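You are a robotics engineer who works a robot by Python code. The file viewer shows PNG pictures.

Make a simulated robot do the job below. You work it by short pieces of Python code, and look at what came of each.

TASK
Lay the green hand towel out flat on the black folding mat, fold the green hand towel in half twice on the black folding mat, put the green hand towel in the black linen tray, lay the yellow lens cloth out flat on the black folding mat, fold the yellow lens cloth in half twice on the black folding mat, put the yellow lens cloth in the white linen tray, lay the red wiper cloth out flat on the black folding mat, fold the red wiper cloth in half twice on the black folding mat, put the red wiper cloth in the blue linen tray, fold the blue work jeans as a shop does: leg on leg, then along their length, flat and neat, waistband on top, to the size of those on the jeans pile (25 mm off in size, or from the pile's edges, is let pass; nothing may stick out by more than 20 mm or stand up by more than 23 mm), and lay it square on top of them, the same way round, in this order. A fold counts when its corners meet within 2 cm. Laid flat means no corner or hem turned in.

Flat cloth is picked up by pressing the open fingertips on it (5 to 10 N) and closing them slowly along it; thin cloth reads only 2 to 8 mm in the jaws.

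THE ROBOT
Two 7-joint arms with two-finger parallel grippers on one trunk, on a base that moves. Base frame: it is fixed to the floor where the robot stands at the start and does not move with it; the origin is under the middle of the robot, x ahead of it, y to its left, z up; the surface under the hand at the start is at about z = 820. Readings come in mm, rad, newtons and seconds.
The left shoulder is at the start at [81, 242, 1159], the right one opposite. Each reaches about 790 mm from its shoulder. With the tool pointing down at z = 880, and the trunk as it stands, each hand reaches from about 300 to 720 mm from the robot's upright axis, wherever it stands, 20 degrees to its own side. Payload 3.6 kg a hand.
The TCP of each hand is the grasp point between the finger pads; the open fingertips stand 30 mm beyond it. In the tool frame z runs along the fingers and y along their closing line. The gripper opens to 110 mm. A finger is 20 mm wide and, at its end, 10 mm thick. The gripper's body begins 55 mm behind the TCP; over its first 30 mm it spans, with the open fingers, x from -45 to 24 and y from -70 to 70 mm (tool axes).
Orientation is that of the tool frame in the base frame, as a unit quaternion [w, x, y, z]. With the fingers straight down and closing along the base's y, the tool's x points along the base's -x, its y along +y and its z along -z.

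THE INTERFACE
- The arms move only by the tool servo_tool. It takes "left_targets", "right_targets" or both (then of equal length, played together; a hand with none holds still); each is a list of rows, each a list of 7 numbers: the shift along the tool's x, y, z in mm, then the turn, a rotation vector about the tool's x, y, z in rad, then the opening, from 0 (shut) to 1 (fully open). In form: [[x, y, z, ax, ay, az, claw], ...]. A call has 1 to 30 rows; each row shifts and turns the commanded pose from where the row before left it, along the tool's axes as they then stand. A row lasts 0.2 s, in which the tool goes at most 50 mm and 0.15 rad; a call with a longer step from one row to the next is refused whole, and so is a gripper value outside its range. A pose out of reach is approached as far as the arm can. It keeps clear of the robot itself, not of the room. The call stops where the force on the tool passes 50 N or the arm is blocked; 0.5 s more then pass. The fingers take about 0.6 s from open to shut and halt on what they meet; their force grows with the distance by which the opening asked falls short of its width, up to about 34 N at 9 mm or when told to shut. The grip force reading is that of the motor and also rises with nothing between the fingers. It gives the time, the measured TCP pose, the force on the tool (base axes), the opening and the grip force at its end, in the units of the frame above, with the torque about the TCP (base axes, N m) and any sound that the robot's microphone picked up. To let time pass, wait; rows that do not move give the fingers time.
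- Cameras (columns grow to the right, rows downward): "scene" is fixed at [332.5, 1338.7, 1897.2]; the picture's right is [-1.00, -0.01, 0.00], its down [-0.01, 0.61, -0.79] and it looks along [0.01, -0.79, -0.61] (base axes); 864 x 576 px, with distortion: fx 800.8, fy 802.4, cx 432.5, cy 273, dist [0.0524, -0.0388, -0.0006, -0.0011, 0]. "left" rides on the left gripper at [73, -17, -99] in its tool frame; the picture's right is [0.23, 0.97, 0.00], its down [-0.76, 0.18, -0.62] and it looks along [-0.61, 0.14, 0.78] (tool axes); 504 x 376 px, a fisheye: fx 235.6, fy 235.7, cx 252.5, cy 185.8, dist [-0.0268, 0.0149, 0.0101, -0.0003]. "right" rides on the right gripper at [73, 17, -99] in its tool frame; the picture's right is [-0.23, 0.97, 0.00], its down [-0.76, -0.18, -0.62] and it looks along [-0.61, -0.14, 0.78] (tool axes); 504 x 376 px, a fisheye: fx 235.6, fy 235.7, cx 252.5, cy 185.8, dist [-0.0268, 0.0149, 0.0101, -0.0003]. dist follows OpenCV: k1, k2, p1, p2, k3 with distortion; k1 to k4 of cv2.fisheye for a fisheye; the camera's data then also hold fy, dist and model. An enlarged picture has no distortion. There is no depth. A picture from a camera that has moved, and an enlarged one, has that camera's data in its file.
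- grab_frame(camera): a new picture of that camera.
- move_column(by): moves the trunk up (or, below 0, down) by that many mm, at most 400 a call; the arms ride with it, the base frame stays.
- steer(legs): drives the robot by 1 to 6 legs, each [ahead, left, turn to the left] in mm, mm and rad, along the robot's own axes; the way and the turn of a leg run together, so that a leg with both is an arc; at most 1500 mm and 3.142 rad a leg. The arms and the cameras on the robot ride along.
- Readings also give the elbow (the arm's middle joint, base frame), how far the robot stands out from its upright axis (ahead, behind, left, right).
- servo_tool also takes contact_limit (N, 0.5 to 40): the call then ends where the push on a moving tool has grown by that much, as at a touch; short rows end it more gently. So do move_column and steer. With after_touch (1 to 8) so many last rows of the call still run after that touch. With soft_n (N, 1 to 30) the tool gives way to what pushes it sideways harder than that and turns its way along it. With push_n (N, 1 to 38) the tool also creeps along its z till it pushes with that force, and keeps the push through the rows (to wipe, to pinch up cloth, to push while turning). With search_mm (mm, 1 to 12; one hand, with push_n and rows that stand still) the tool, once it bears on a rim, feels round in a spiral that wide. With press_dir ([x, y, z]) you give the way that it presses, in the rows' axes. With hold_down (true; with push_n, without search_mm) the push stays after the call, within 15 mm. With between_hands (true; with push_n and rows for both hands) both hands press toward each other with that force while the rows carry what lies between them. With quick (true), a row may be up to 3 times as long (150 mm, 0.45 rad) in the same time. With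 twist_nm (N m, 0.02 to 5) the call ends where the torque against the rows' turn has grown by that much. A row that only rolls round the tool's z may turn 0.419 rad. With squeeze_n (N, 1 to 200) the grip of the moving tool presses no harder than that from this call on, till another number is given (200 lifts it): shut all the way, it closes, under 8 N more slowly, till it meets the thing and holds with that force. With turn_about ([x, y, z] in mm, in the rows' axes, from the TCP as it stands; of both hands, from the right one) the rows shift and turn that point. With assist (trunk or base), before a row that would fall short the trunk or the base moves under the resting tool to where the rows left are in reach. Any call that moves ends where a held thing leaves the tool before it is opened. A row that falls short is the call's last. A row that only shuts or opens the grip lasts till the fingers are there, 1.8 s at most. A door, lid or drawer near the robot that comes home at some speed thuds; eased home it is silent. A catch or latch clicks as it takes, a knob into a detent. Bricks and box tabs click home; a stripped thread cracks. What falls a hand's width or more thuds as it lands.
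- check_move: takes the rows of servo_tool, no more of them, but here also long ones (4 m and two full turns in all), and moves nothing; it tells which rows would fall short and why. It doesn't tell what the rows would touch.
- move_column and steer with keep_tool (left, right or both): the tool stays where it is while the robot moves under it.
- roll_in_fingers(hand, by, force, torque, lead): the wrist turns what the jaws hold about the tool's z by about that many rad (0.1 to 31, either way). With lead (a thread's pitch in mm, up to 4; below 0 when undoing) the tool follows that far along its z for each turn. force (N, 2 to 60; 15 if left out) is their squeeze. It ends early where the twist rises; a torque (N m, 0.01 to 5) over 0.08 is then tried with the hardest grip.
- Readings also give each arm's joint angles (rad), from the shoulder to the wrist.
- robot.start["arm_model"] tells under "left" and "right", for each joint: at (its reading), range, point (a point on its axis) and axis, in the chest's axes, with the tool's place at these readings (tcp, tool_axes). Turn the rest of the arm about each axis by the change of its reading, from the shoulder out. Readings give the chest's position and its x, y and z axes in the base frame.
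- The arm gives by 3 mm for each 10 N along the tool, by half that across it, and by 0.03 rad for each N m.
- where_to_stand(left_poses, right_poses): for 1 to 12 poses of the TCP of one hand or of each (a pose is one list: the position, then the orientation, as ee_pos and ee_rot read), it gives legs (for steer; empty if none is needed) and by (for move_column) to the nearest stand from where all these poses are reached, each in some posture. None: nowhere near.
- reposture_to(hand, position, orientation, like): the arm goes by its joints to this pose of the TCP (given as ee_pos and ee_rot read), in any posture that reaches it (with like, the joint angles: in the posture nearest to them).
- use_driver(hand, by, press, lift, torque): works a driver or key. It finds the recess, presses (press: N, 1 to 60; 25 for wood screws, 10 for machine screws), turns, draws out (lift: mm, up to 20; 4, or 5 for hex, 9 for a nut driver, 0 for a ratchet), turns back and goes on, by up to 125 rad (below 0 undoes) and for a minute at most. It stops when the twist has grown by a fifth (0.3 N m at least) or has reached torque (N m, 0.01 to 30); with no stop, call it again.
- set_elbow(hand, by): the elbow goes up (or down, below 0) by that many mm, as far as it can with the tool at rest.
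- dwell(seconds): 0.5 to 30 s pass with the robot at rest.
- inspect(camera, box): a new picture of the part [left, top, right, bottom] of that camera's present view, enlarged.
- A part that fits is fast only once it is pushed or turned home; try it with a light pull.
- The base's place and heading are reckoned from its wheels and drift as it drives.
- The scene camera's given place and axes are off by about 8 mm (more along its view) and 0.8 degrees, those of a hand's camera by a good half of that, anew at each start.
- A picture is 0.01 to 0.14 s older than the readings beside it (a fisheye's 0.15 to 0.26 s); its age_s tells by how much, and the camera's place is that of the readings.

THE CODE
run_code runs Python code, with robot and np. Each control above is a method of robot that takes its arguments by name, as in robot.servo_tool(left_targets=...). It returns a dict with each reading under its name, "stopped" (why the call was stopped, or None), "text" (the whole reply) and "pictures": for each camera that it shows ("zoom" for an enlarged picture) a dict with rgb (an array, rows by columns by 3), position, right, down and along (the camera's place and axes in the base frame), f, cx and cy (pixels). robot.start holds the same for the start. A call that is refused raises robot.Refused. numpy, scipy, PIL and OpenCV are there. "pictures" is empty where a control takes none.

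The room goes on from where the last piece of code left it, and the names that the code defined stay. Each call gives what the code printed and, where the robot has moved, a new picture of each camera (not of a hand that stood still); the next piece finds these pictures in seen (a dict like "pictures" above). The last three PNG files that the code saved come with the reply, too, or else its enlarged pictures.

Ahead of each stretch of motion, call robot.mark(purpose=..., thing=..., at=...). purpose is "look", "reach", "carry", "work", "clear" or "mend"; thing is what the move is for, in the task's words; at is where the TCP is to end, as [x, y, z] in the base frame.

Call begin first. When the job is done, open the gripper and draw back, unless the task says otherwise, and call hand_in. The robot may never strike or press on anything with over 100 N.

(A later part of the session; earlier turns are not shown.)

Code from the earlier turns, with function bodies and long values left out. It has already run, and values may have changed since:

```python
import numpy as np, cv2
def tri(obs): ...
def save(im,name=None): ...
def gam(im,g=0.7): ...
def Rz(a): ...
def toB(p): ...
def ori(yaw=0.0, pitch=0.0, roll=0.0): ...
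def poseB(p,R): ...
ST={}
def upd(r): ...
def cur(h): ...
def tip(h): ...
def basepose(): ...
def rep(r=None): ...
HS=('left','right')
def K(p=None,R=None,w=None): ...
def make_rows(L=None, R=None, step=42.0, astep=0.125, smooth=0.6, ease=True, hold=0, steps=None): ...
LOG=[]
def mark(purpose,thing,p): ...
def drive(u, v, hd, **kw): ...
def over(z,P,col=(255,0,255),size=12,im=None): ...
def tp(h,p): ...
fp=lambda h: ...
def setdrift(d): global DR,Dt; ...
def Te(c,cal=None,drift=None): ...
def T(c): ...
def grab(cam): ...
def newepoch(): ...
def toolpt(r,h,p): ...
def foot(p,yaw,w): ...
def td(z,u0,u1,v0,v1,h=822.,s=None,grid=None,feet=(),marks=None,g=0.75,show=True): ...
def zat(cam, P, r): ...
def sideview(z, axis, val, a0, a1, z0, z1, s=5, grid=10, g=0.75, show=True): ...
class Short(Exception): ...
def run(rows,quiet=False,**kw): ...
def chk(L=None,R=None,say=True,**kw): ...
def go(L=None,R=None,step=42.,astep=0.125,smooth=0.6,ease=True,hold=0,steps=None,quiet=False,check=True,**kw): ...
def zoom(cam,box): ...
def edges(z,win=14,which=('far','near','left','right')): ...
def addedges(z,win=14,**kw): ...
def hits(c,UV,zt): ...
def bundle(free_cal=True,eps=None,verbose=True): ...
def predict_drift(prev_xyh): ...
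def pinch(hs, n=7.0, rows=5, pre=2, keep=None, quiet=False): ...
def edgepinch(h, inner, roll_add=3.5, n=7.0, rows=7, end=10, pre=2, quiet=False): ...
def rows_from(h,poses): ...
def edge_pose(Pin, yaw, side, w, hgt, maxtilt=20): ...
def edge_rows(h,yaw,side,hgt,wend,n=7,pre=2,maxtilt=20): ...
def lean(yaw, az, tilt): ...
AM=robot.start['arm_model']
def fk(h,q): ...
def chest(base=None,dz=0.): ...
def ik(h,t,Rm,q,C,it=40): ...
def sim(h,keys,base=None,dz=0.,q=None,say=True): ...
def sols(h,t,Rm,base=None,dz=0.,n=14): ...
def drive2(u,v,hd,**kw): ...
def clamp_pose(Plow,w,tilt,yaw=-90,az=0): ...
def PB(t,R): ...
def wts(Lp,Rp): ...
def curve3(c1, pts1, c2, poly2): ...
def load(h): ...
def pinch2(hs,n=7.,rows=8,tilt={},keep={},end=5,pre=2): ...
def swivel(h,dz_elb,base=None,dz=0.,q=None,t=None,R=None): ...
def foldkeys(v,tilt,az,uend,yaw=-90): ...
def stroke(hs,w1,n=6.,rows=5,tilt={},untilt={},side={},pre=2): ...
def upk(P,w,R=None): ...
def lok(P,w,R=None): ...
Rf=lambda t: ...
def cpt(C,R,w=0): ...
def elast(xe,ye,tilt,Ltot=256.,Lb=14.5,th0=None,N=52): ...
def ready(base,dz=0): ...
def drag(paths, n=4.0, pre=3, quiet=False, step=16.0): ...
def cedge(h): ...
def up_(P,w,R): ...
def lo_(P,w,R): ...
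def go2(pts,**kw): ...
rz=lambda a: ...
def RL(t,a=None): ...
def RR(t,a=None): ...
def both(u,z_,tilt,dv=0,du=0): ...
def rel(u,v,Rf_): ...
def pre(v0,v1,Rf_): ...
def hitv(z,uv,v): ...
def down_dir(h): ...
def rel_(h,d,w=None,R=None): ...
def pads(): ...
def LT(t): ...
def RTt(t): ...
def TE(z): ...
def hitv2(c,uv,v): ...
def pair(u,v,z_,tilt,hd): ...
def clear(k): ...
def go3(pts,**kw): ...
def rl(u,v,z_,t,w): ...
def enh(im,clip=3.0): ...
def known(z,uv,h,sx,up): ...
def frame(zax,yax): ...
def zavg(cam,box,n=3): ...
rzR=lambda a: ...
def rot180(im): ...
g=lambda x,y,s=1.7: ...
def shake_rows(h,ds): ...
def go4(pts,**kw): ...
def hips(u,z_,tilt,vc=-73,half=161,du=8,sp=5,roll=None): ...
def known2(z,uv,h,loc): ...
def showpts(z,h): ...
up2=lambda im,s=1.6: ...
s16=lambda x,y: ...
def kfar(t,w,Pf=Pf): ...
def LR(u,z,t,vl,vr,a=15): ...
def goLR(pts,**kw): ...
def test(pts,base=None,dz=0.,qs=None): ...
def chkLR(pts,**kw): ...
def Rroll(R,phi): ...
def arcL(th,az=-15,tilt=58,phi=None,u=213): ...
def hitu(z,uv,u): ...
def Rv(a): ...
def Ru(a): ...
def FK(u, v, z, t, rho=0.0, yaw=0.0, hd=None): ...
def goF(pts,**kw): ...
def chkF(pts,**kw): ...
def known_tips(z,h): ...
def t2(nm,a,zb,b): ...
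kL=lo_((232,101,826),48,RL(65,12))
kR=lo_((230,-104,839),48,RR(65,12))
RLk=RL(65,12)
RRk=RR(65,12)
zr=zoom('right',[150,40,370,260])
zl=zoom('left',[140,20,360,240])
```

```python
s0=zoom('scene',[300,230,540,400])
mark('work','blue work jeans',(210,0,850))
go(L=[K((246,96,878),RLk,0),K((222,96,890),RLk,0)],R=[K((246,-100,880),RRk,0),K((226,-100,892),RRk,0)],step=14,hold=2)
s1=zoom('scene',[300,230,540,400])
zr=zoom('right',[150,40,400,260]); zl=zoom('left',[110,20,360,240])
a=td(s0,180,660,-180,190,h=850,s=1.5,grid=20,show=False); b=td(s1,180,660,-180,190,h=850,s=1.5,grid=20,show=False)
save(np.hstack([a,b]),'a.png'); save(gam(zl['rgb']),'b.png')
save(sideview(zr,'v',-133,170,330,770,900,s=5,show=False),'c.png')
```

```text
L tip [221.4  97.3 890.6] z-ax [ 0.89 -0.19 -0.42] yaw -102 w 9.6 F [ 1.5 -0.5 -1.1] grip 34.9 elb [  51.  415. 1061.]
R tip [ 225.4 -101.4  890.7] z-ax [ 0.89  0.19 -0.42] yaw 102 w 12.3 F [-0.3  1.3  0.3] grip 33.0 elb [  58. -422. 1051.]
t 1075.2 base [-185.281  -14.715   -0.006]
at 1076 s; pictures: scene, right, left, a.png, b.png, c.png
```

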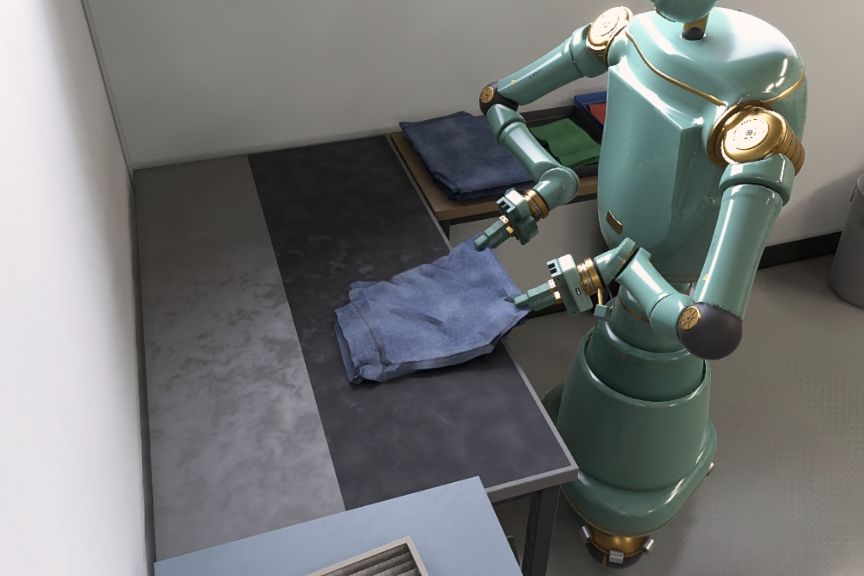

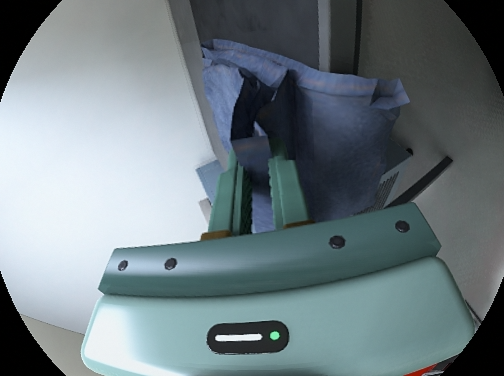

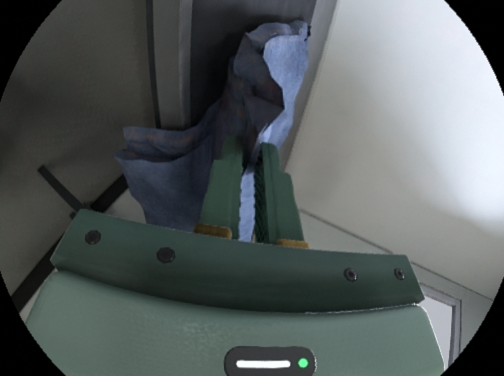

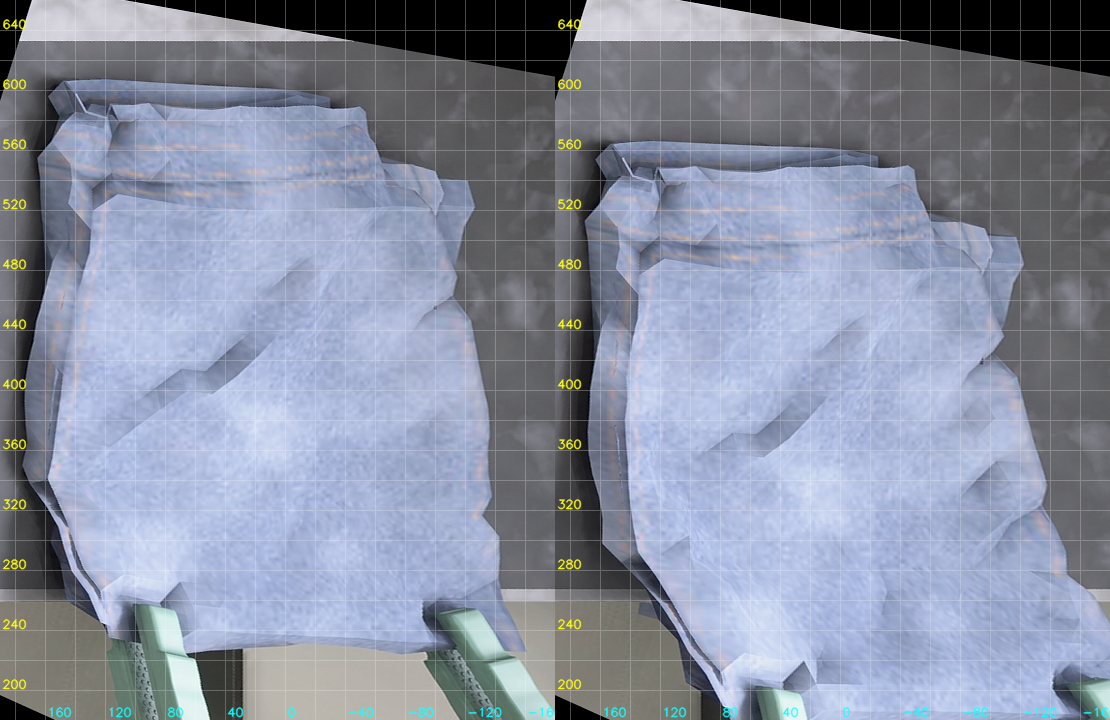

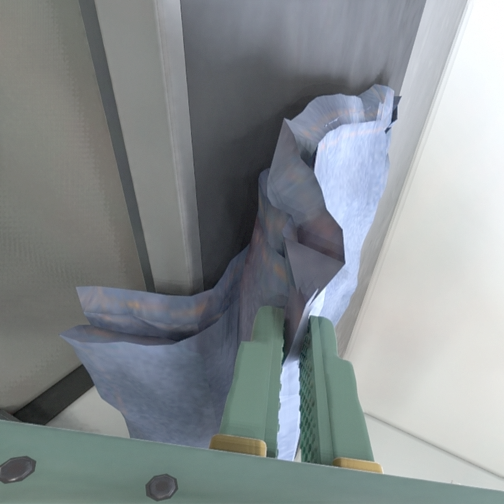

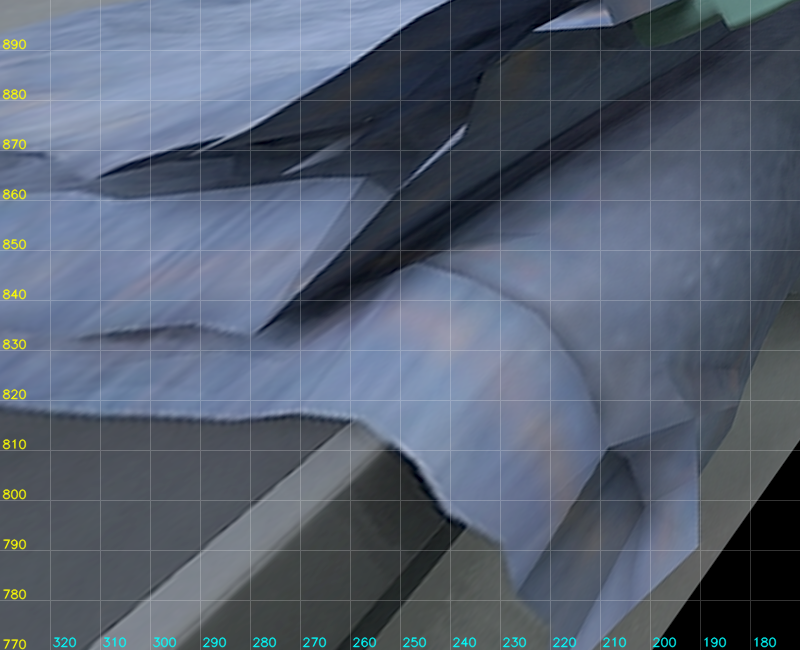

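```python
za=zoom('right',[205,70,325,190]); zb=zoom('left',[195,60,315,180])
save(np.hstack([gam(za['rgb'],.5),gam(zb['rgb'],.5)]),'a.png')
zp2=zoom('scene',[390,95,560,208]); save(gam(zp2['rgb']),'b.png')
import re
W=[]
for i,t in enumerate(LOG):
    m=dict(re.findall(r'(time_s|left_width|right_width|left_finger_force|right_finger_force)[:=]? *([-\d.]+)',t))
    if m and float(m.get('time_s',0))>600:
        a=(round(float(m['left_width'])) if float(m['left_finger_force'])>12 else None, round(float(m['right_width'])) if float(m['right_finger_force'])>12 else None)
        if a!=(None,None) and (not W or W[-1][1]!=a): W.append((m['time_s'],a))
print(W)
print(ST['chest position'],ST.get('trunk travel'))
print({k:v for k,v in ST.items() if 'trunk' in k})
C=chest(); print(C[0],C[0]+C[1]@np.array(AM['left']['point'][1]))
```

```text
[('602.8', (2, 2)), ('639.6', (0, 0)), ('654.9', (3, None)), ('688.1', (None, 10)), ('691.8', (None, 11)), ('705.4', (None, 10)), ('725.0', (10, 10)), ('728.7', (8, 10)), ('732.0', (8, None)), ('761.4', (8, 7)), ('778.0', (8, 6)), ('828.2', (None, 2)), ('837.7', (2, 2)), ('920.0', (2, None)), ('931.4', (8, None)), ('946.6', (8, 6)), ('959.1', (8, 7)), ('971.1', (8, 6)), ('1001.5', (8, 5)), ('1012.4', (7, 5)), ('1073.4', (10, 12))]
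[-126.5, -106.8, 1241.1] None
{'trunk travel left (down, up)': [-355.0, 408.0]}
[-145.468  -14.56  1241.1  ] [-125.78   227.007 1239.292]
at 1078 s; pictures: a.png, b.png
```

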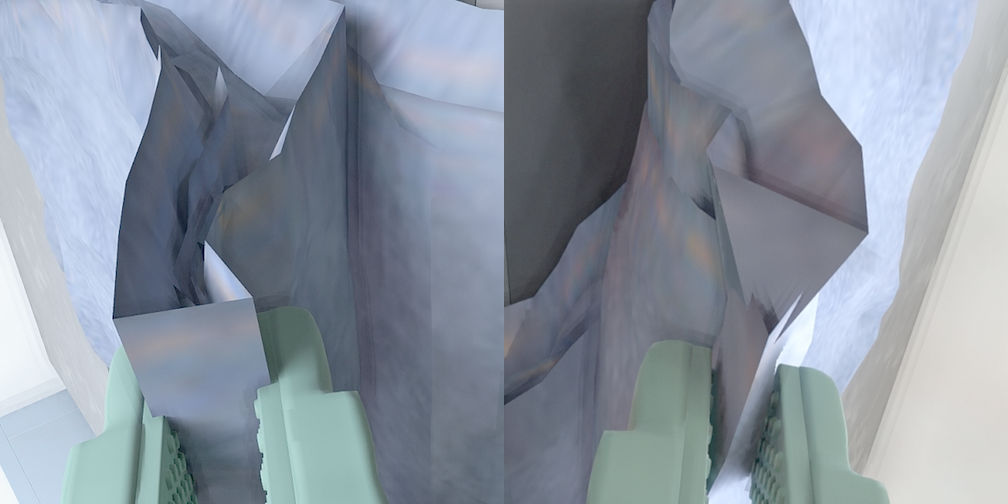

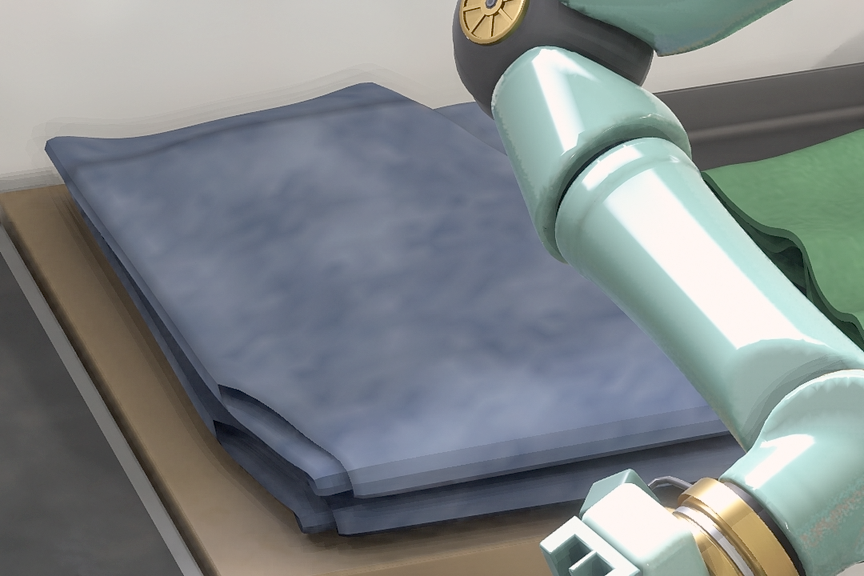

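```python
HD2=99.3
def GK(u,v,z,t,yaw=0.,rho=0.,hd=None,w=0):
    hd=HD2 if hd is None else hd
    Q=Rz(np.radians(yaw))@Ru(-rho); C=np.array([u,v,z],float)
    return K(C+Q@[0,hd,0],Q@Rv(65-t)@RLk,w),K(C+Q@[0,-hd,0],Q@Rv(65-t)@RRk,w)
def goG(pts,**kw):
    ks=[GK(*p) for p in pts]; return go(L=[k[0] for k in ks],R=[k[1] for k in ks],**kw)
def chkG(pts,**kw):
    ks=[GK(*p) for p in pts]; return chk(L=[k[0] for k in ks],R=[k[1] for k in ks],**kw)
def simG(pts,q=None,**kw):
    ks=[GK(*p) for p in pts]; out=[]
    for i,h in enumerate(HS):
        print(h); out.append(sim(h,[k[i] for k in ks],q=None if q is None else q[i],**kw)[0])
    return out
print(np.array(AM['left']['range']).round(2).tolist())
lift=[(258,-2,950,58,1),(325,-2,1050,50,1),(380,-2,1150,45,1),(370,-2,1250,45,1),(300,10,1330,45,1)]
q1=simG(lift)
chkG(lift)
for bv,dz in ((20,250),):
    print('BASE',bv,dz)
    lay=[(66,-385,1575,45,-88),(66,-440,1520,45,-88),(66,-600,1400,48,-88),(66,-762,1250,55,-88),(66,-762,1205,55,-88),(66,-600,1150,50,-88),(66,-500,1050,50,-88),(66,-385,900,60,-88)]
    simG(lay,q=q1,base=(12,bv,-88),dz=dz)
```

```text
[[-1.15, 2.97], [-0.4, 2.57], [-2.57, 2.57], [0.03, 2.51], [-2.86, 2.86], [-2.86, 2.86], [-3.0, 3.0]]
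left
[256.  97. 950.] err 14 [ 1.1   0.75 -1.73  2.33  0.39 -1.71  0.56] elbow [  81.  418. 1101.] wrist [  82.  132. 1058.]
[ 323.   97. 1050.] err 15 [ 1.46  0.77 -1.52  2.29  1.02 -1.64  0.36] elbow [ 114.  422. 1188.] wrist [ 158.  136. 1190.]
[ 378.   97. 1150.] err 0 [ 1.71  0.7  -1.39  2.02  1.46 -1.62  0.12] elbow [ 132.  405. 1253.] wrist [ 226.  136. 1304.]
[ 368.   97. 1250.] err 0 [ 1.92  0.66 -1.33  1.93  1.76 -1.76  0.1 ] elbow [ 128.  396. 1311.] wrist [ 216.  136. 1404.]
[ 298.  109. 1330.] err 0 [ 2.18  0.71 -1.29  2.    2.09 -1.92  0.22] elbow [  94.  409. 1369.] wrist [ 146.  148. 1484.]
right
[ 260. -101.  950.] err 1 [ 1.08  0.69 -1.68  2.33  0.42 -1.73  0.51] elbow [  85. -434. 1092.] wrist [  79. -146. 1065.]
[ 327. -101. 1050.] err 2 [ 1.39  0.68 -1.44  2.24  1.03 -1.68  0.31] elbow [ 123. -432. 1169.] wrist [ 163. -146. 1190.]
[ 382. -101. 1150.] err 0 [ 1.64  0.61 -1.31  1.97  1.45 -1.68  0.09] elbow [ 145. -413. 1236.] wrist [ 231. -145. 1304.]
[ 372. -101. 1250.] err 0 [ 1.86  0.58 -1.25  1.88  1.74 -1.82  0.1 ] elbow [ 144. -403. 1298.] wrist [ 221. -145. 1404.]
[ 302.  -89. 1330.] err 0 [ 2.12  0.55 -1.24  1.93  2.06 -1.97  0.28] elbow [ 121. -397. 1369.] wrist [ 151. -133. 1484.]
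14 rows; every row is in reach
BASE 20 250
left
[ 165. -382. 1575.] err 0 [ 2.15  0.8  -1.31  2.12  2.18 -1.9   0.25] elbow [ 465. -179. 1621.] wrist [ 201. -229. 1729.]
[ 165. -437. 1520.] err 0 [ 1.94  0.78 -1.32  2.09  1.92 -1.8   0.16] elbow [ 463. -206. 1578.] wrist [ 201. -284. 1674.]
[ 165. -597. 1400.] err 0 [ 1.54  0.61 -1.33  1.65  1.36 -1.41 -0.26] elbow [ 421. -258. 1482.] wrist [ 201. -436. 1546.]
[ 165. -759. 1250.] err 0 [ 1.34  0.04 -1.3   0.36  1.26 -0.56 -1.23] elbow [ 250. -299. 1421.] wrist [ 201. -581. 1375.]
[ 165. -759. 1205.] err 9 [ 1.28 -0.04 -1.26  0.19  1.33 -0.44 -1.43] elbow [ 227. -294. 1405.] wrist [ 201. -573. 1332.]
[ 165. -597. 1150.] err 0 [ 1.04  0.55 -1.41  1.48  0.65 -0.94 -0.22] elbow [ 403. -232. 1347.] wrist [ 201. -431. 1290.]
[ 165. -497. 1050.] err 0 [ 0.74  0.63 -1.41  1.65  0.25 -0.95  0.03] elbow [ 422. -171. 1288.] wrist [ 201. -331. 1190.]
[ 165. -382.  900.] err 0 [ 0.27  0.47 -1.35  1.27 -0.82 -0.82  0.65] elbow [ 375.  -71. 1205.] wrist [ 200. -194. 1010.]
right
[ -33. -388. 1575.] err 0 [ 2.15  0.54 -1.3   2.03  2.15 -1.96  0.45] elbow [-356. -249. 1644.] wrist [ -80. -239. 1729.]
[ -33. -443. 1520.] err 0 [ 1.93  0.55 -1.32  2.01  1.9  -1.89  0.34] elbow [-357. -277. 1591.] wrist [ -80. -294. 1674.]
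[ -33. -603. 1400.] err 0 [ 1.52  0.45 -1.31  1.59  1.32 -1.5  -0.15] elbow [-326. -309. 1478.] wrist [ -80. -446. 1546.]
[ -33. -765. 1250.] err 6 [ 1.36 -0.12 -1.28  0.19  1.21 -0.53 -1.21] elbow [-152. -310. 1428.] wrist [ -82. -586. 1376.]
[ -33. -765. 1205.] err 16 [ 1.29 -0.08 -1.37  0.26  1.14 -0.46 -1.1 ] elbow [-164. -307. 1403.] wrist [ -84. -576. 1332.]
[ -33. -603. 1150.] err 0 [ 1.08  0.4  -1.46  1.42  0.63 -1.03 -0.1 ] elbow [-314. -280. 1346.] wrist [ -80. -441. 1290.]
[ -33. -503. 1050.] err 0 [ 0.8   0.45 -1.5   1.57  0.27 -1.09  0.16] elbow [-331. -228. 1282.] wrist [ -80. -341. 1190.]
[ -33. -388.  900.] err 0 [ 0.4   0.3  -1.57  1.17 -0.61 -1.02  0.71] elbow [-287. -133. 1201.] wrist [ -81. -204. 1010.]
at 1078 s; pictures: scene
```

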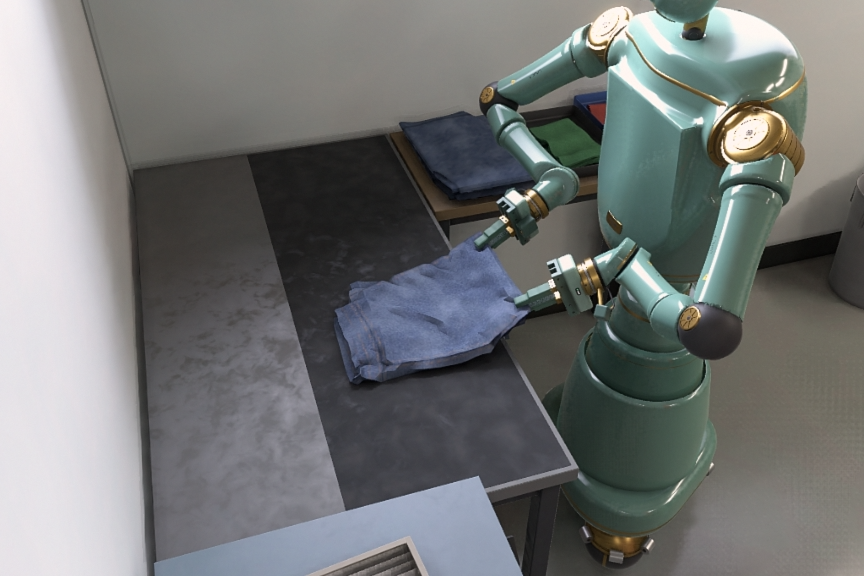

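```python
mark('carry','blue work jeans',(370,0,1250))
goG([(260,-2,948,61,1),(328,-2,1050,52,1)],step=32)
s1=zoom('scene',[280,110,560,400]); save(gam(s1['rgb']),'a.png')
zr=zoom('right',[150,20,420,260]); zl=zoom('left',[90,0,360,240])
save(np.hstack([gam(zl['rgb'],.6),gam(zr['rgb'],.6)]),'b.png')
```

```text
L tip [ 328.    97.1 1048.7] z-ax [ 0.78 -0.18 -0.61] yaw -97 w 9.0 F [ 1.3 -1.  -2.6] grip 34.5 elb [ 111.  420. 1178.]
R tip [ 330.1  -99.8 1048.6] z-ax [ 0.77  0.2  -0.61] yaw 99 w 12.2 F [ 0.5  1.6 -1.3] grip 32.6 elb [ 121. -431. 1171.]
t 1080.1 base [-185.281  -14.715   -0.006]
at 1081 s; pictures: scene, right, left, a.png, b.png
```

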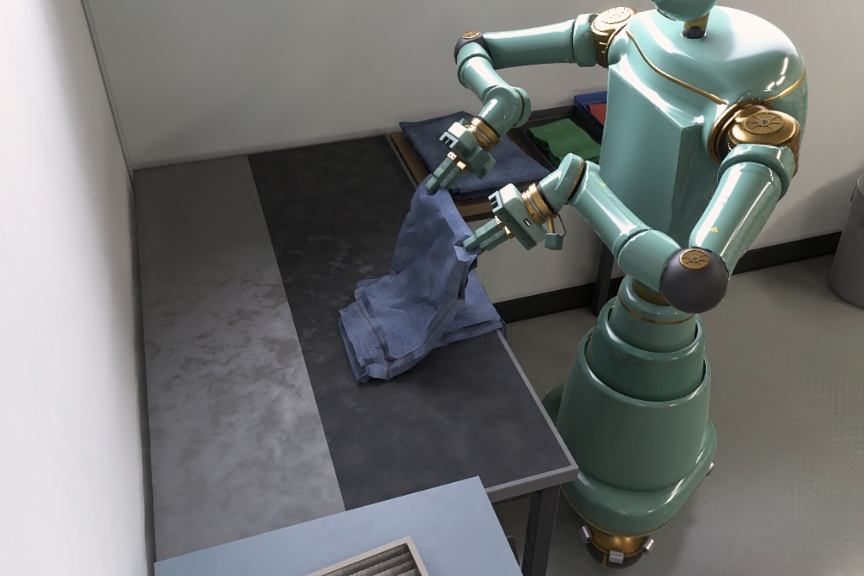

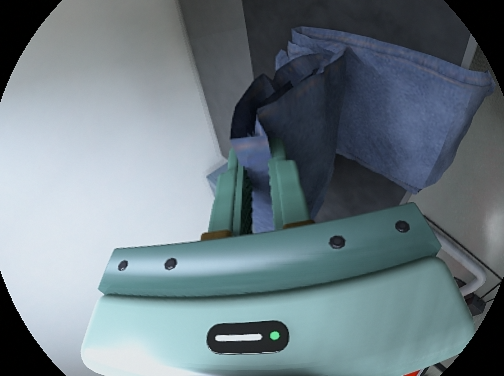

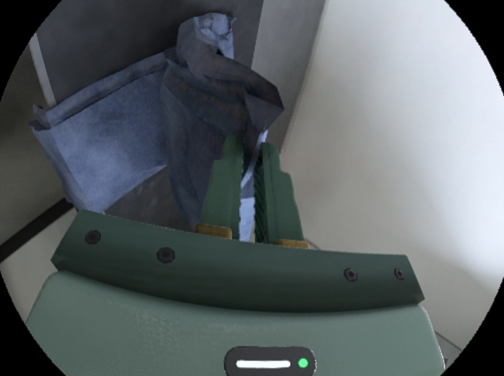

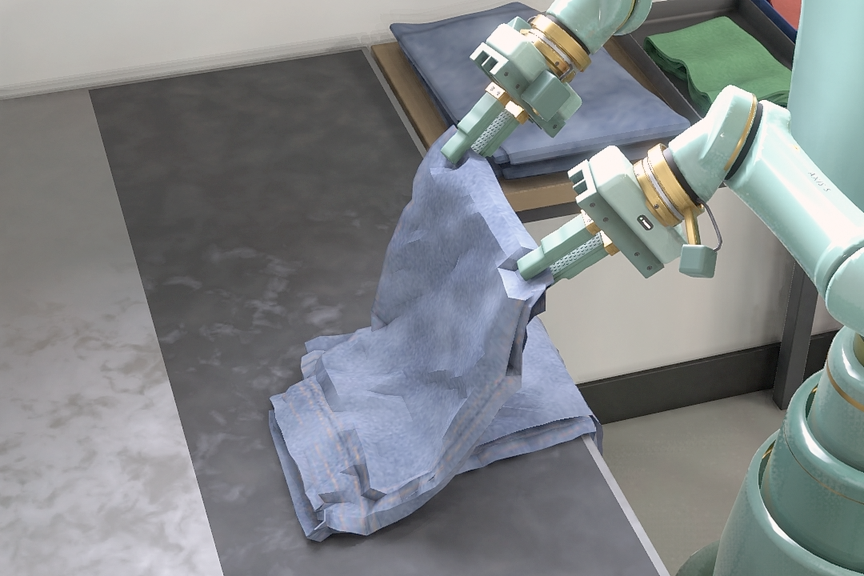

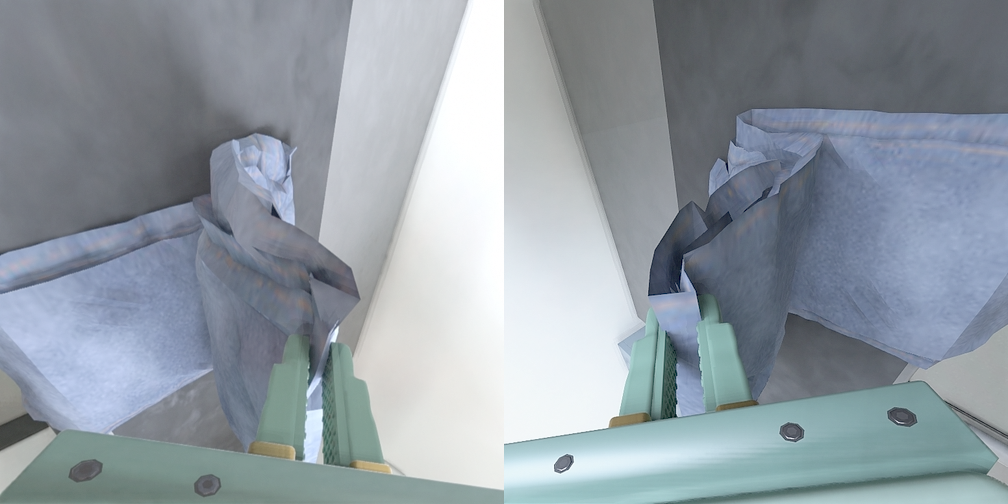

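```python
mark('carry','blue work jeans',(330,20,1575))
goG([(378,-2,1150,46,1),(375,0,1240,45,1),(335,8,1325,45,1)],step=38)
s1=zoom('scene',[280,0,580,400]); save(gam(s1['rgb']),'a.png')
r=upd(robot.move_column(by=250)); rep(r); print(ST['chest position'])
s2=zoom('scene',[260,0,580,400]); save(gam(s2['rgb']),'b.png')
zr=zoom('right',[150,20,420,260]); zl=zoom('left',[90,0,360,240])
save(np.hstack([gam(zl['rgb'],.6),gam(zr['rgb'],.6)]),'c.png')
```

```text
L tip [ 332.8  104.8 1325. ] z-ax [ 0.69 -0.18 -0.7 ] yaw -97 w 8.9 F [-0.1 -1.9 -3.2] grip 33.8 elb [ 115.  396. 1354.]
R tip [ 338.9  -90.5 1325.3] z-ax [ 0.68  0.2  -0.7 ] yaw 98 w 12.2 F [ 0.6  1.4 -3.2] grip 32.2 elb [ 130. -392. 1357.]
t 1083.3 base [-185.281  -14.715   -0.006]
L tip [ 333.2  107.8 1576.9] z-ax [ 0.69 -0.18 -0.7 ] yaw -97 w 8.9 F [ 1.2 -2.5 -4.1] grip 34.3 elb [  79.  387. 1607.]
R tip [ 339.5  -91.1 1573.4] z-ax [ 0.68  0.2  -0.7 ] yaw 98 w 12.2 F [ 0.2  2.6 -3.8] grip 32.1 elb [  95. -384. 1617.]
t 1087.7 base [-185.281  -14.715   -0.006]
[-159.3, -118.8, 1490.6]
at 1089 s; pictures: scene, right, left, a.png, b.png, c.png
```

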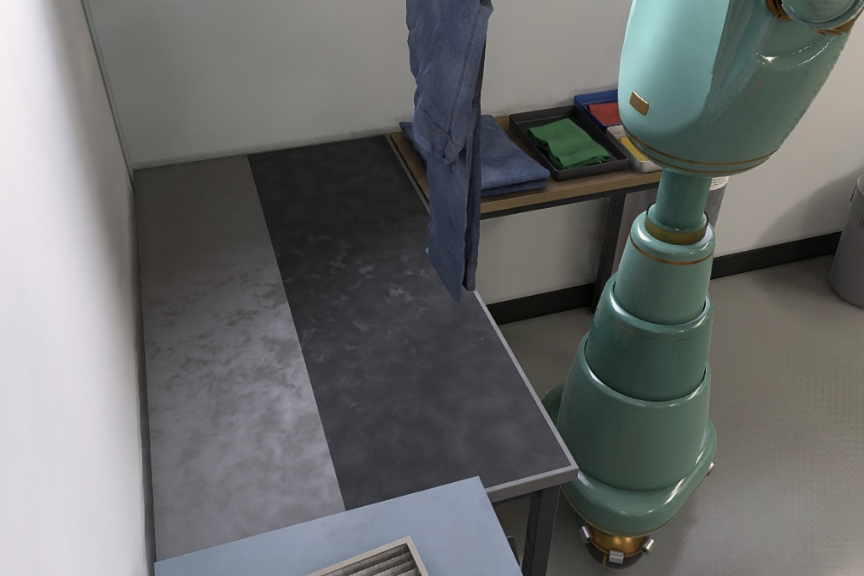

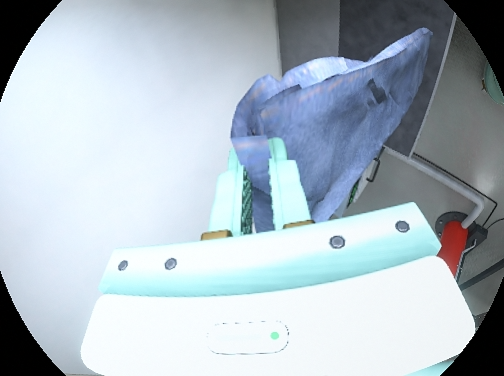

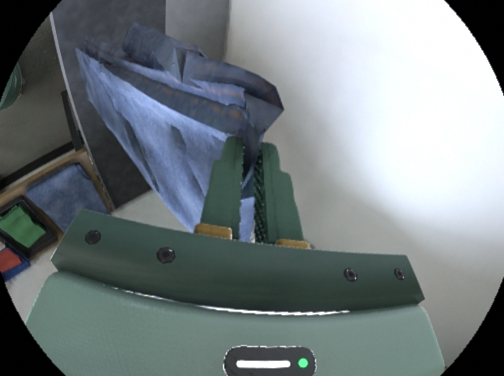

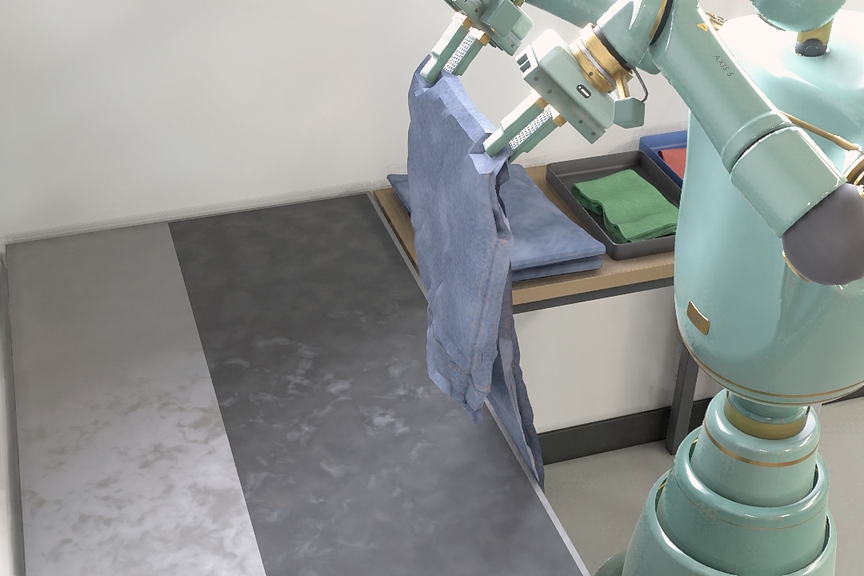

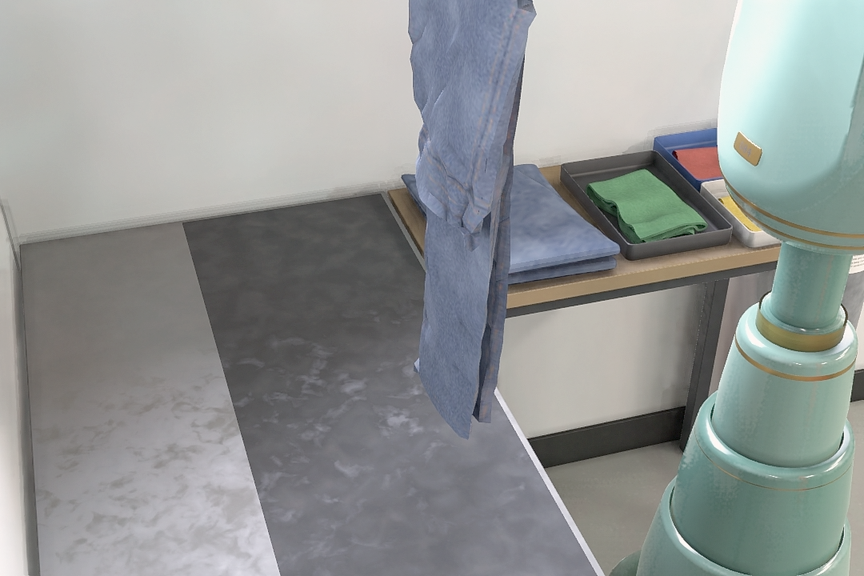

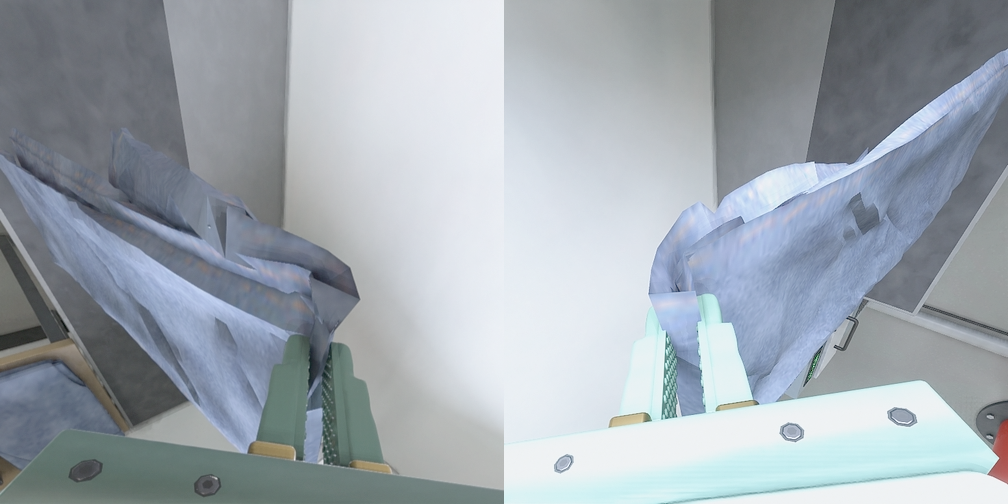

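```python
sa=zoom('scene',[400,215,520,315]); sb=zoom('scene',[395,100,515,200]); la=zoom('left',[60,10,160,110]); ra=zoom('right',[360,10,450,100])
save(np.hstack([gam(sa['rgb'],.6),gam(sb['rgb'],.6)]),'a.png'); save(np.hstack([gam(la['rgb'],.6),gam(ra['rgb'],.6)]),'b.png')
print(sa['rgb'].shape,la['rgb'].shape,T(sa)['position'],T(la)['position'],T(ra)['position'])
sc=grab('scene')
save(sideview(s2,'u',345,-180,220,850,1400,s=1.6,grid=20,show=False),'c.png')
```

```text
(576, 864, 3) (504, 504, 3) [ 740.413 1153.333 1892.293] [ 250.04   201.651 1648.336] [ 258.139 -197.969 1654.657]
at 1092 s; pictures: a.png, b.png, c.png
```

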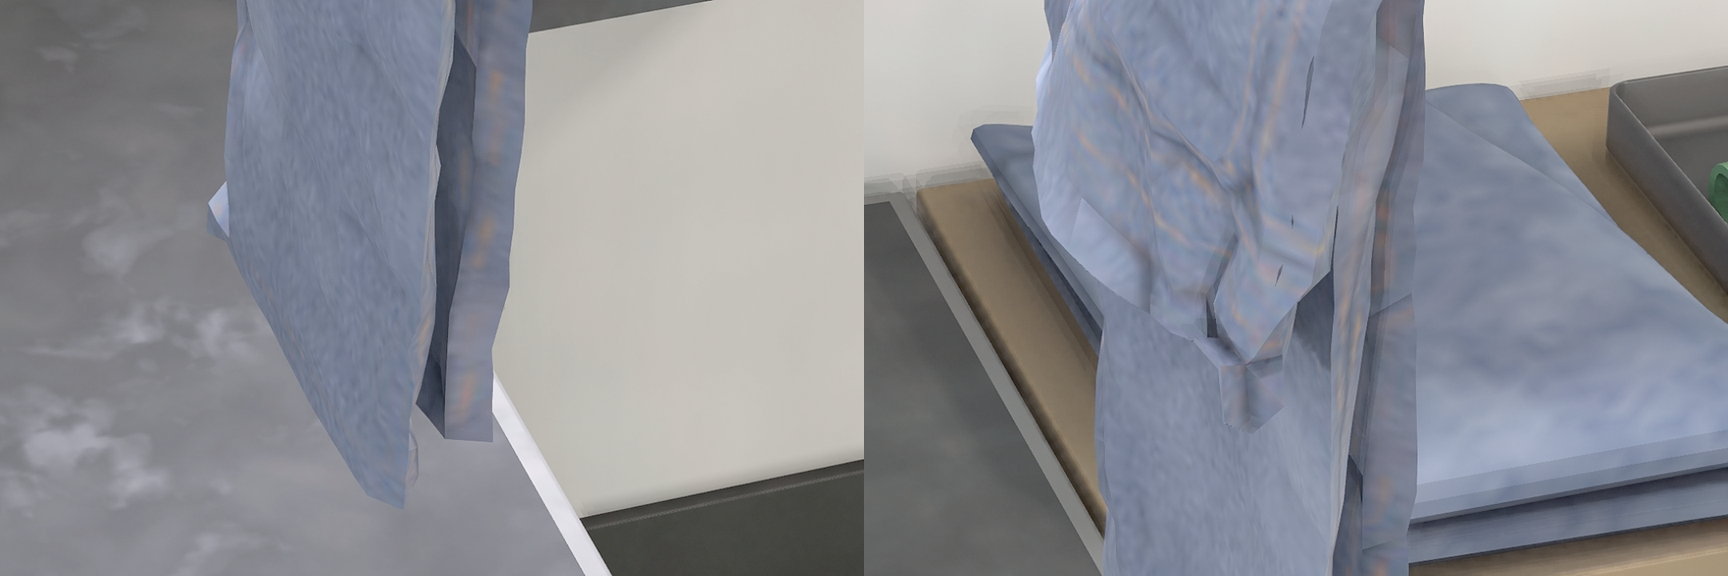

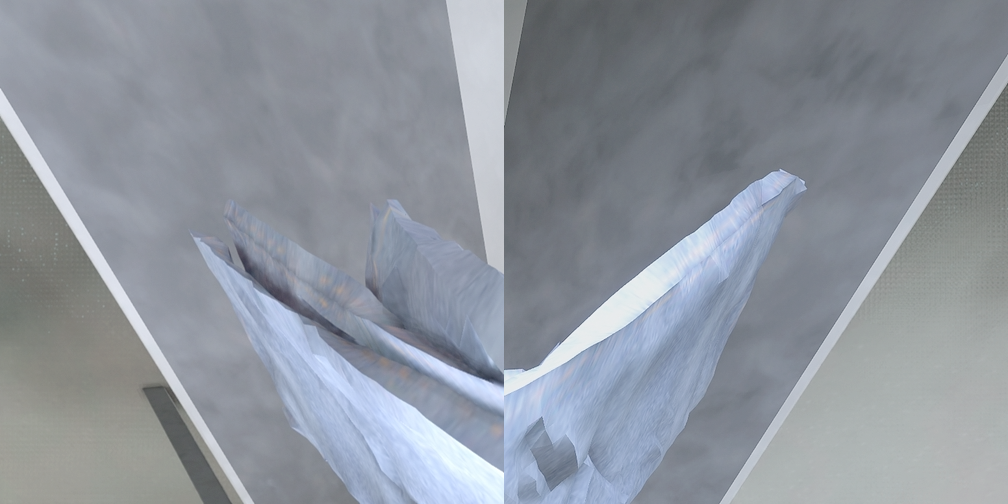

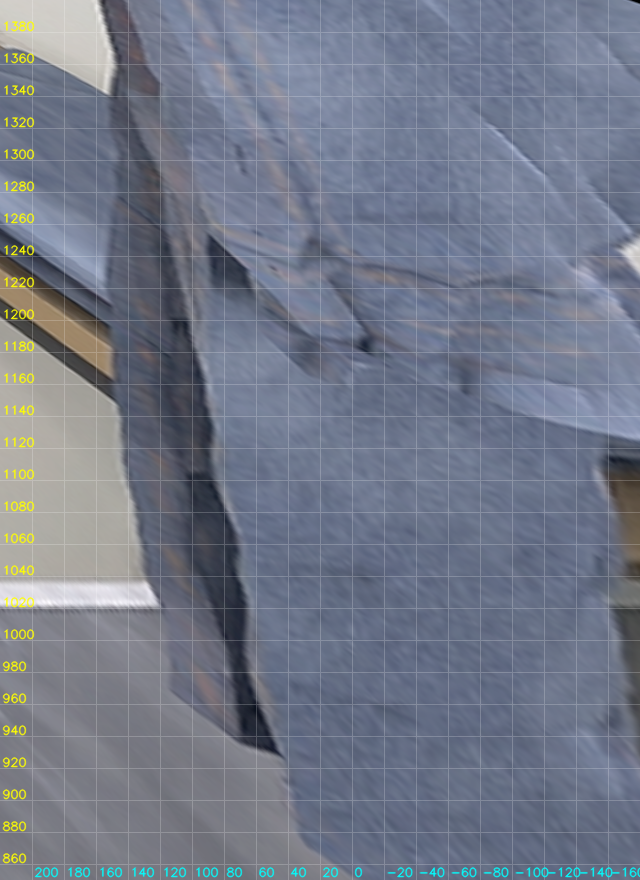

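```python
for n,ob in {'inner inseam':[(sa,(403,508)),(la,(230,200))],'outer inseam':[(sa,(492,441)),(la,(191,233))],'outer inseam2':[(sa,(445,438)),(la,(228,243))],
 'outseam':[(sa,(208,230)),(ra,(276,170))],'wb centre':[(sb,(391,430)),(la,(392,199))],'wb centre2':[(sb,(361,425)),(la,(392,199))]}.items():
    P,e=tri([(T(z),uv) for z,uv in ob]); print(n,P.round(0),np.round(e,1))
rb=zoom('right',[270,20,400,120]); save(gam(rb['rgb'],1.0),'a.png')
sd=zoom('scene',[385,0,535,190]); save(gam(sd['rgb'],.6),'b.png')
```

```text
inner inseam [350.  82. 924.] [6.6 6.6]
outer inseam [311.  59. 924.] [6.7 6.7]
outer inseam2 [330.  56. 929.] [10.5 10.5]
outseam [ 349. -105.  899.] [2.6 2.6]
wb centre [ 384.  136. 1239.] [2.5 2.5]
wb centre2 [ 388.  134. 1237.] [1.5 1.5]
at 1092 s; pictures: a.png, b.png
```

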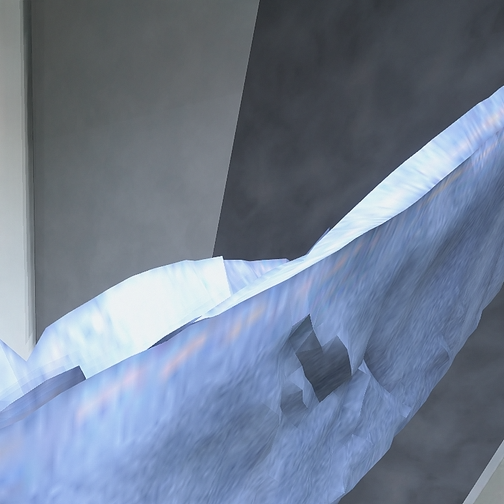

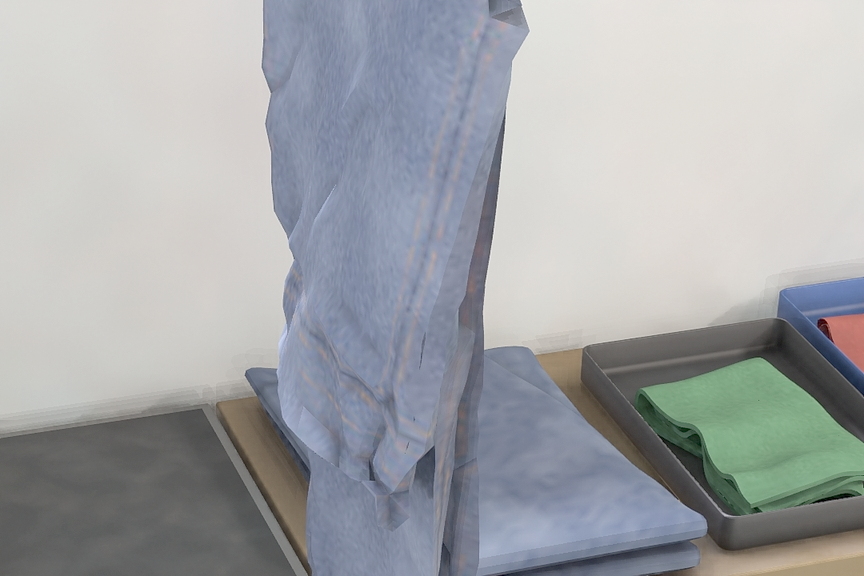

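```python
mark('carry','blue work jeans',(66,-340,1575))
print(chkG([(165,26,1575,42,0)]))
goG([(165,26,1575,42,0)],step=30)
def leg(b,u,v,hd):
    dt=np.radians(hd)-b[2]; d=Rz(b[2]).T@np.array([u-b[0],v-b[1],0])
    if abs(dt)>1e-3:
        A=np.array([[np.sin(dt),-(1-np.cos(dt))],[1-np.cos(dt),np.sin(dt)]])/dt; d[:2]=np.linalg.solve(A,d[:2])
    return [float(d[0]),float(d[1]),float(dt*1.037)]
b=basepose(); legs=[leg(b,-100,10,-88),leg(np.array([-100,10,np.radians(-88)]),12,10,-88)]; print(legs)
prev=list(ST['robot x, y, heading'])
r=upd(robot.steer(legs=legs)); LOG.append(r['text']); newepoch(); predict_drift(prev); rep(r)
```

```text
6 rows; every row is in reach
every row is in reach
L tip [ 165.3  123.5 1573.4] z-ax [ 0.65 -0.18 -0.74] yaw -96 w 8.8 F [-0.  -1.3 -3. ] grip 33.8 elb [   6.  438. 1652.]
R tip [ 163.7  -73.2 1575.8] z-ax [ 0.65  0.19 -0.73] yaw 97 w 12.2 F [ 0.1  1.5 -3. ] grip 32.4 elb [  35. -398. 1690.]
t 1094.2 base [-185.281  -14.715   -0.006]
[[48.52948253616557, 85.22643985643347, -1.5861933683781324], [3.908743630680121, 111.93177262613872, 0.0]]
L tip [ 154.  -347.5 1573.2] z-ax [-0.19 -0.65 -0.74] yaw 174 w 8.4 F [-0.4 -0.5 -2. ] grip 34.3 elb [ 465. -186. 1648.]
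R tip [ -43.8 -346.3 1573.6] z-ax [ 0.18 -0.65 -0.74] yaw 7 w 10.6 F [ 1.7  0.1 -3.1] grip 27.2 elb [-371. -214. 1687.]
t 1100.0 base [14.301  1.809 -1.573]
at 1100 s; pictures: scene, right, left
```

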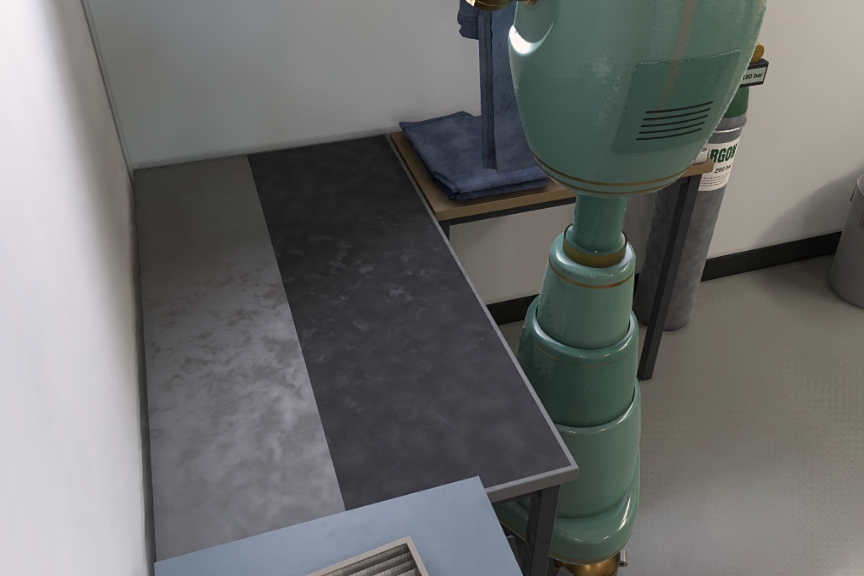

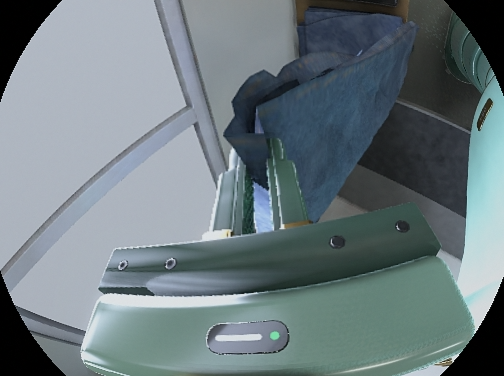

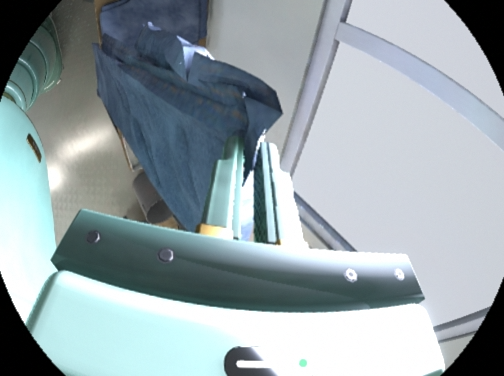

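```python
za=zoom('right',[195,50,335,220]); zb=zoom('left',[180,50,320,220])
save(np.hstack([gam(zb['rgb'],.6),gam(za['rgb'],.6)]),'a.png')
sd=zoom('scene',[385,0,585,210]); save(gam(sd['rgb'],.6),'b.png')
ra=zoom('right',[270,0,430,130]); la=zoom('left',[70,0,230,130])
save(np.hstack([gam(la['rgb'],.6),gam(ra['rgb'],.6)]),'c.png')
print(LOG[-1])
```

```text
time_s: 1100.0
left_ee_pos: [258.9, -307.4, 1595.4]
left_ee_rot: [0.361, 0.929, 0.074, -0.016]
left_contact_force: [-0.2, -0.6, -2.0]
left_torque: [0.07, 0.11, 0.07]
left_width: 8.4
left_finger_force: 34.3
left_joint angles: [2.309, 0.836, -1.347, 2.244, 2.36, -1.902, 0.384]
left_elbow: [505.1, -78.1, 1648.4]
right_ee_pos: [59.8, -370.8, 1595.7]
right_ee_rot: [0.125, -0.22, 0.906, -0.34]
right_contact_force: [1.6, 0.6, -3.1]
right_torque: [0.1, 0.06, 0.03]
right_width: 10.6
right_finger_force: 27.2
right_joint angles: [2.347, 0.565, -1.396, 2.149, 2.295, -1.85, 0.518]
right_elbow: [-281.2, -363.2, 1687.0]
trunk travel left (down, up): [-604.0, 159.0]
robot x, y, heading: [18.8, -38.6, -1.259]
stands out: [362.0, 315.0, 523.0, 447.0]
chest position: [21.2, -40.6, 1491.1]
chest axes: [[0.3056, -0.9521, -0.0073], [0.9522, 0.3056, -0.0013], [0.0034, -0.0066, 1.0]]
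at 1103 s; pictures: a.png, b.png, c.png
```

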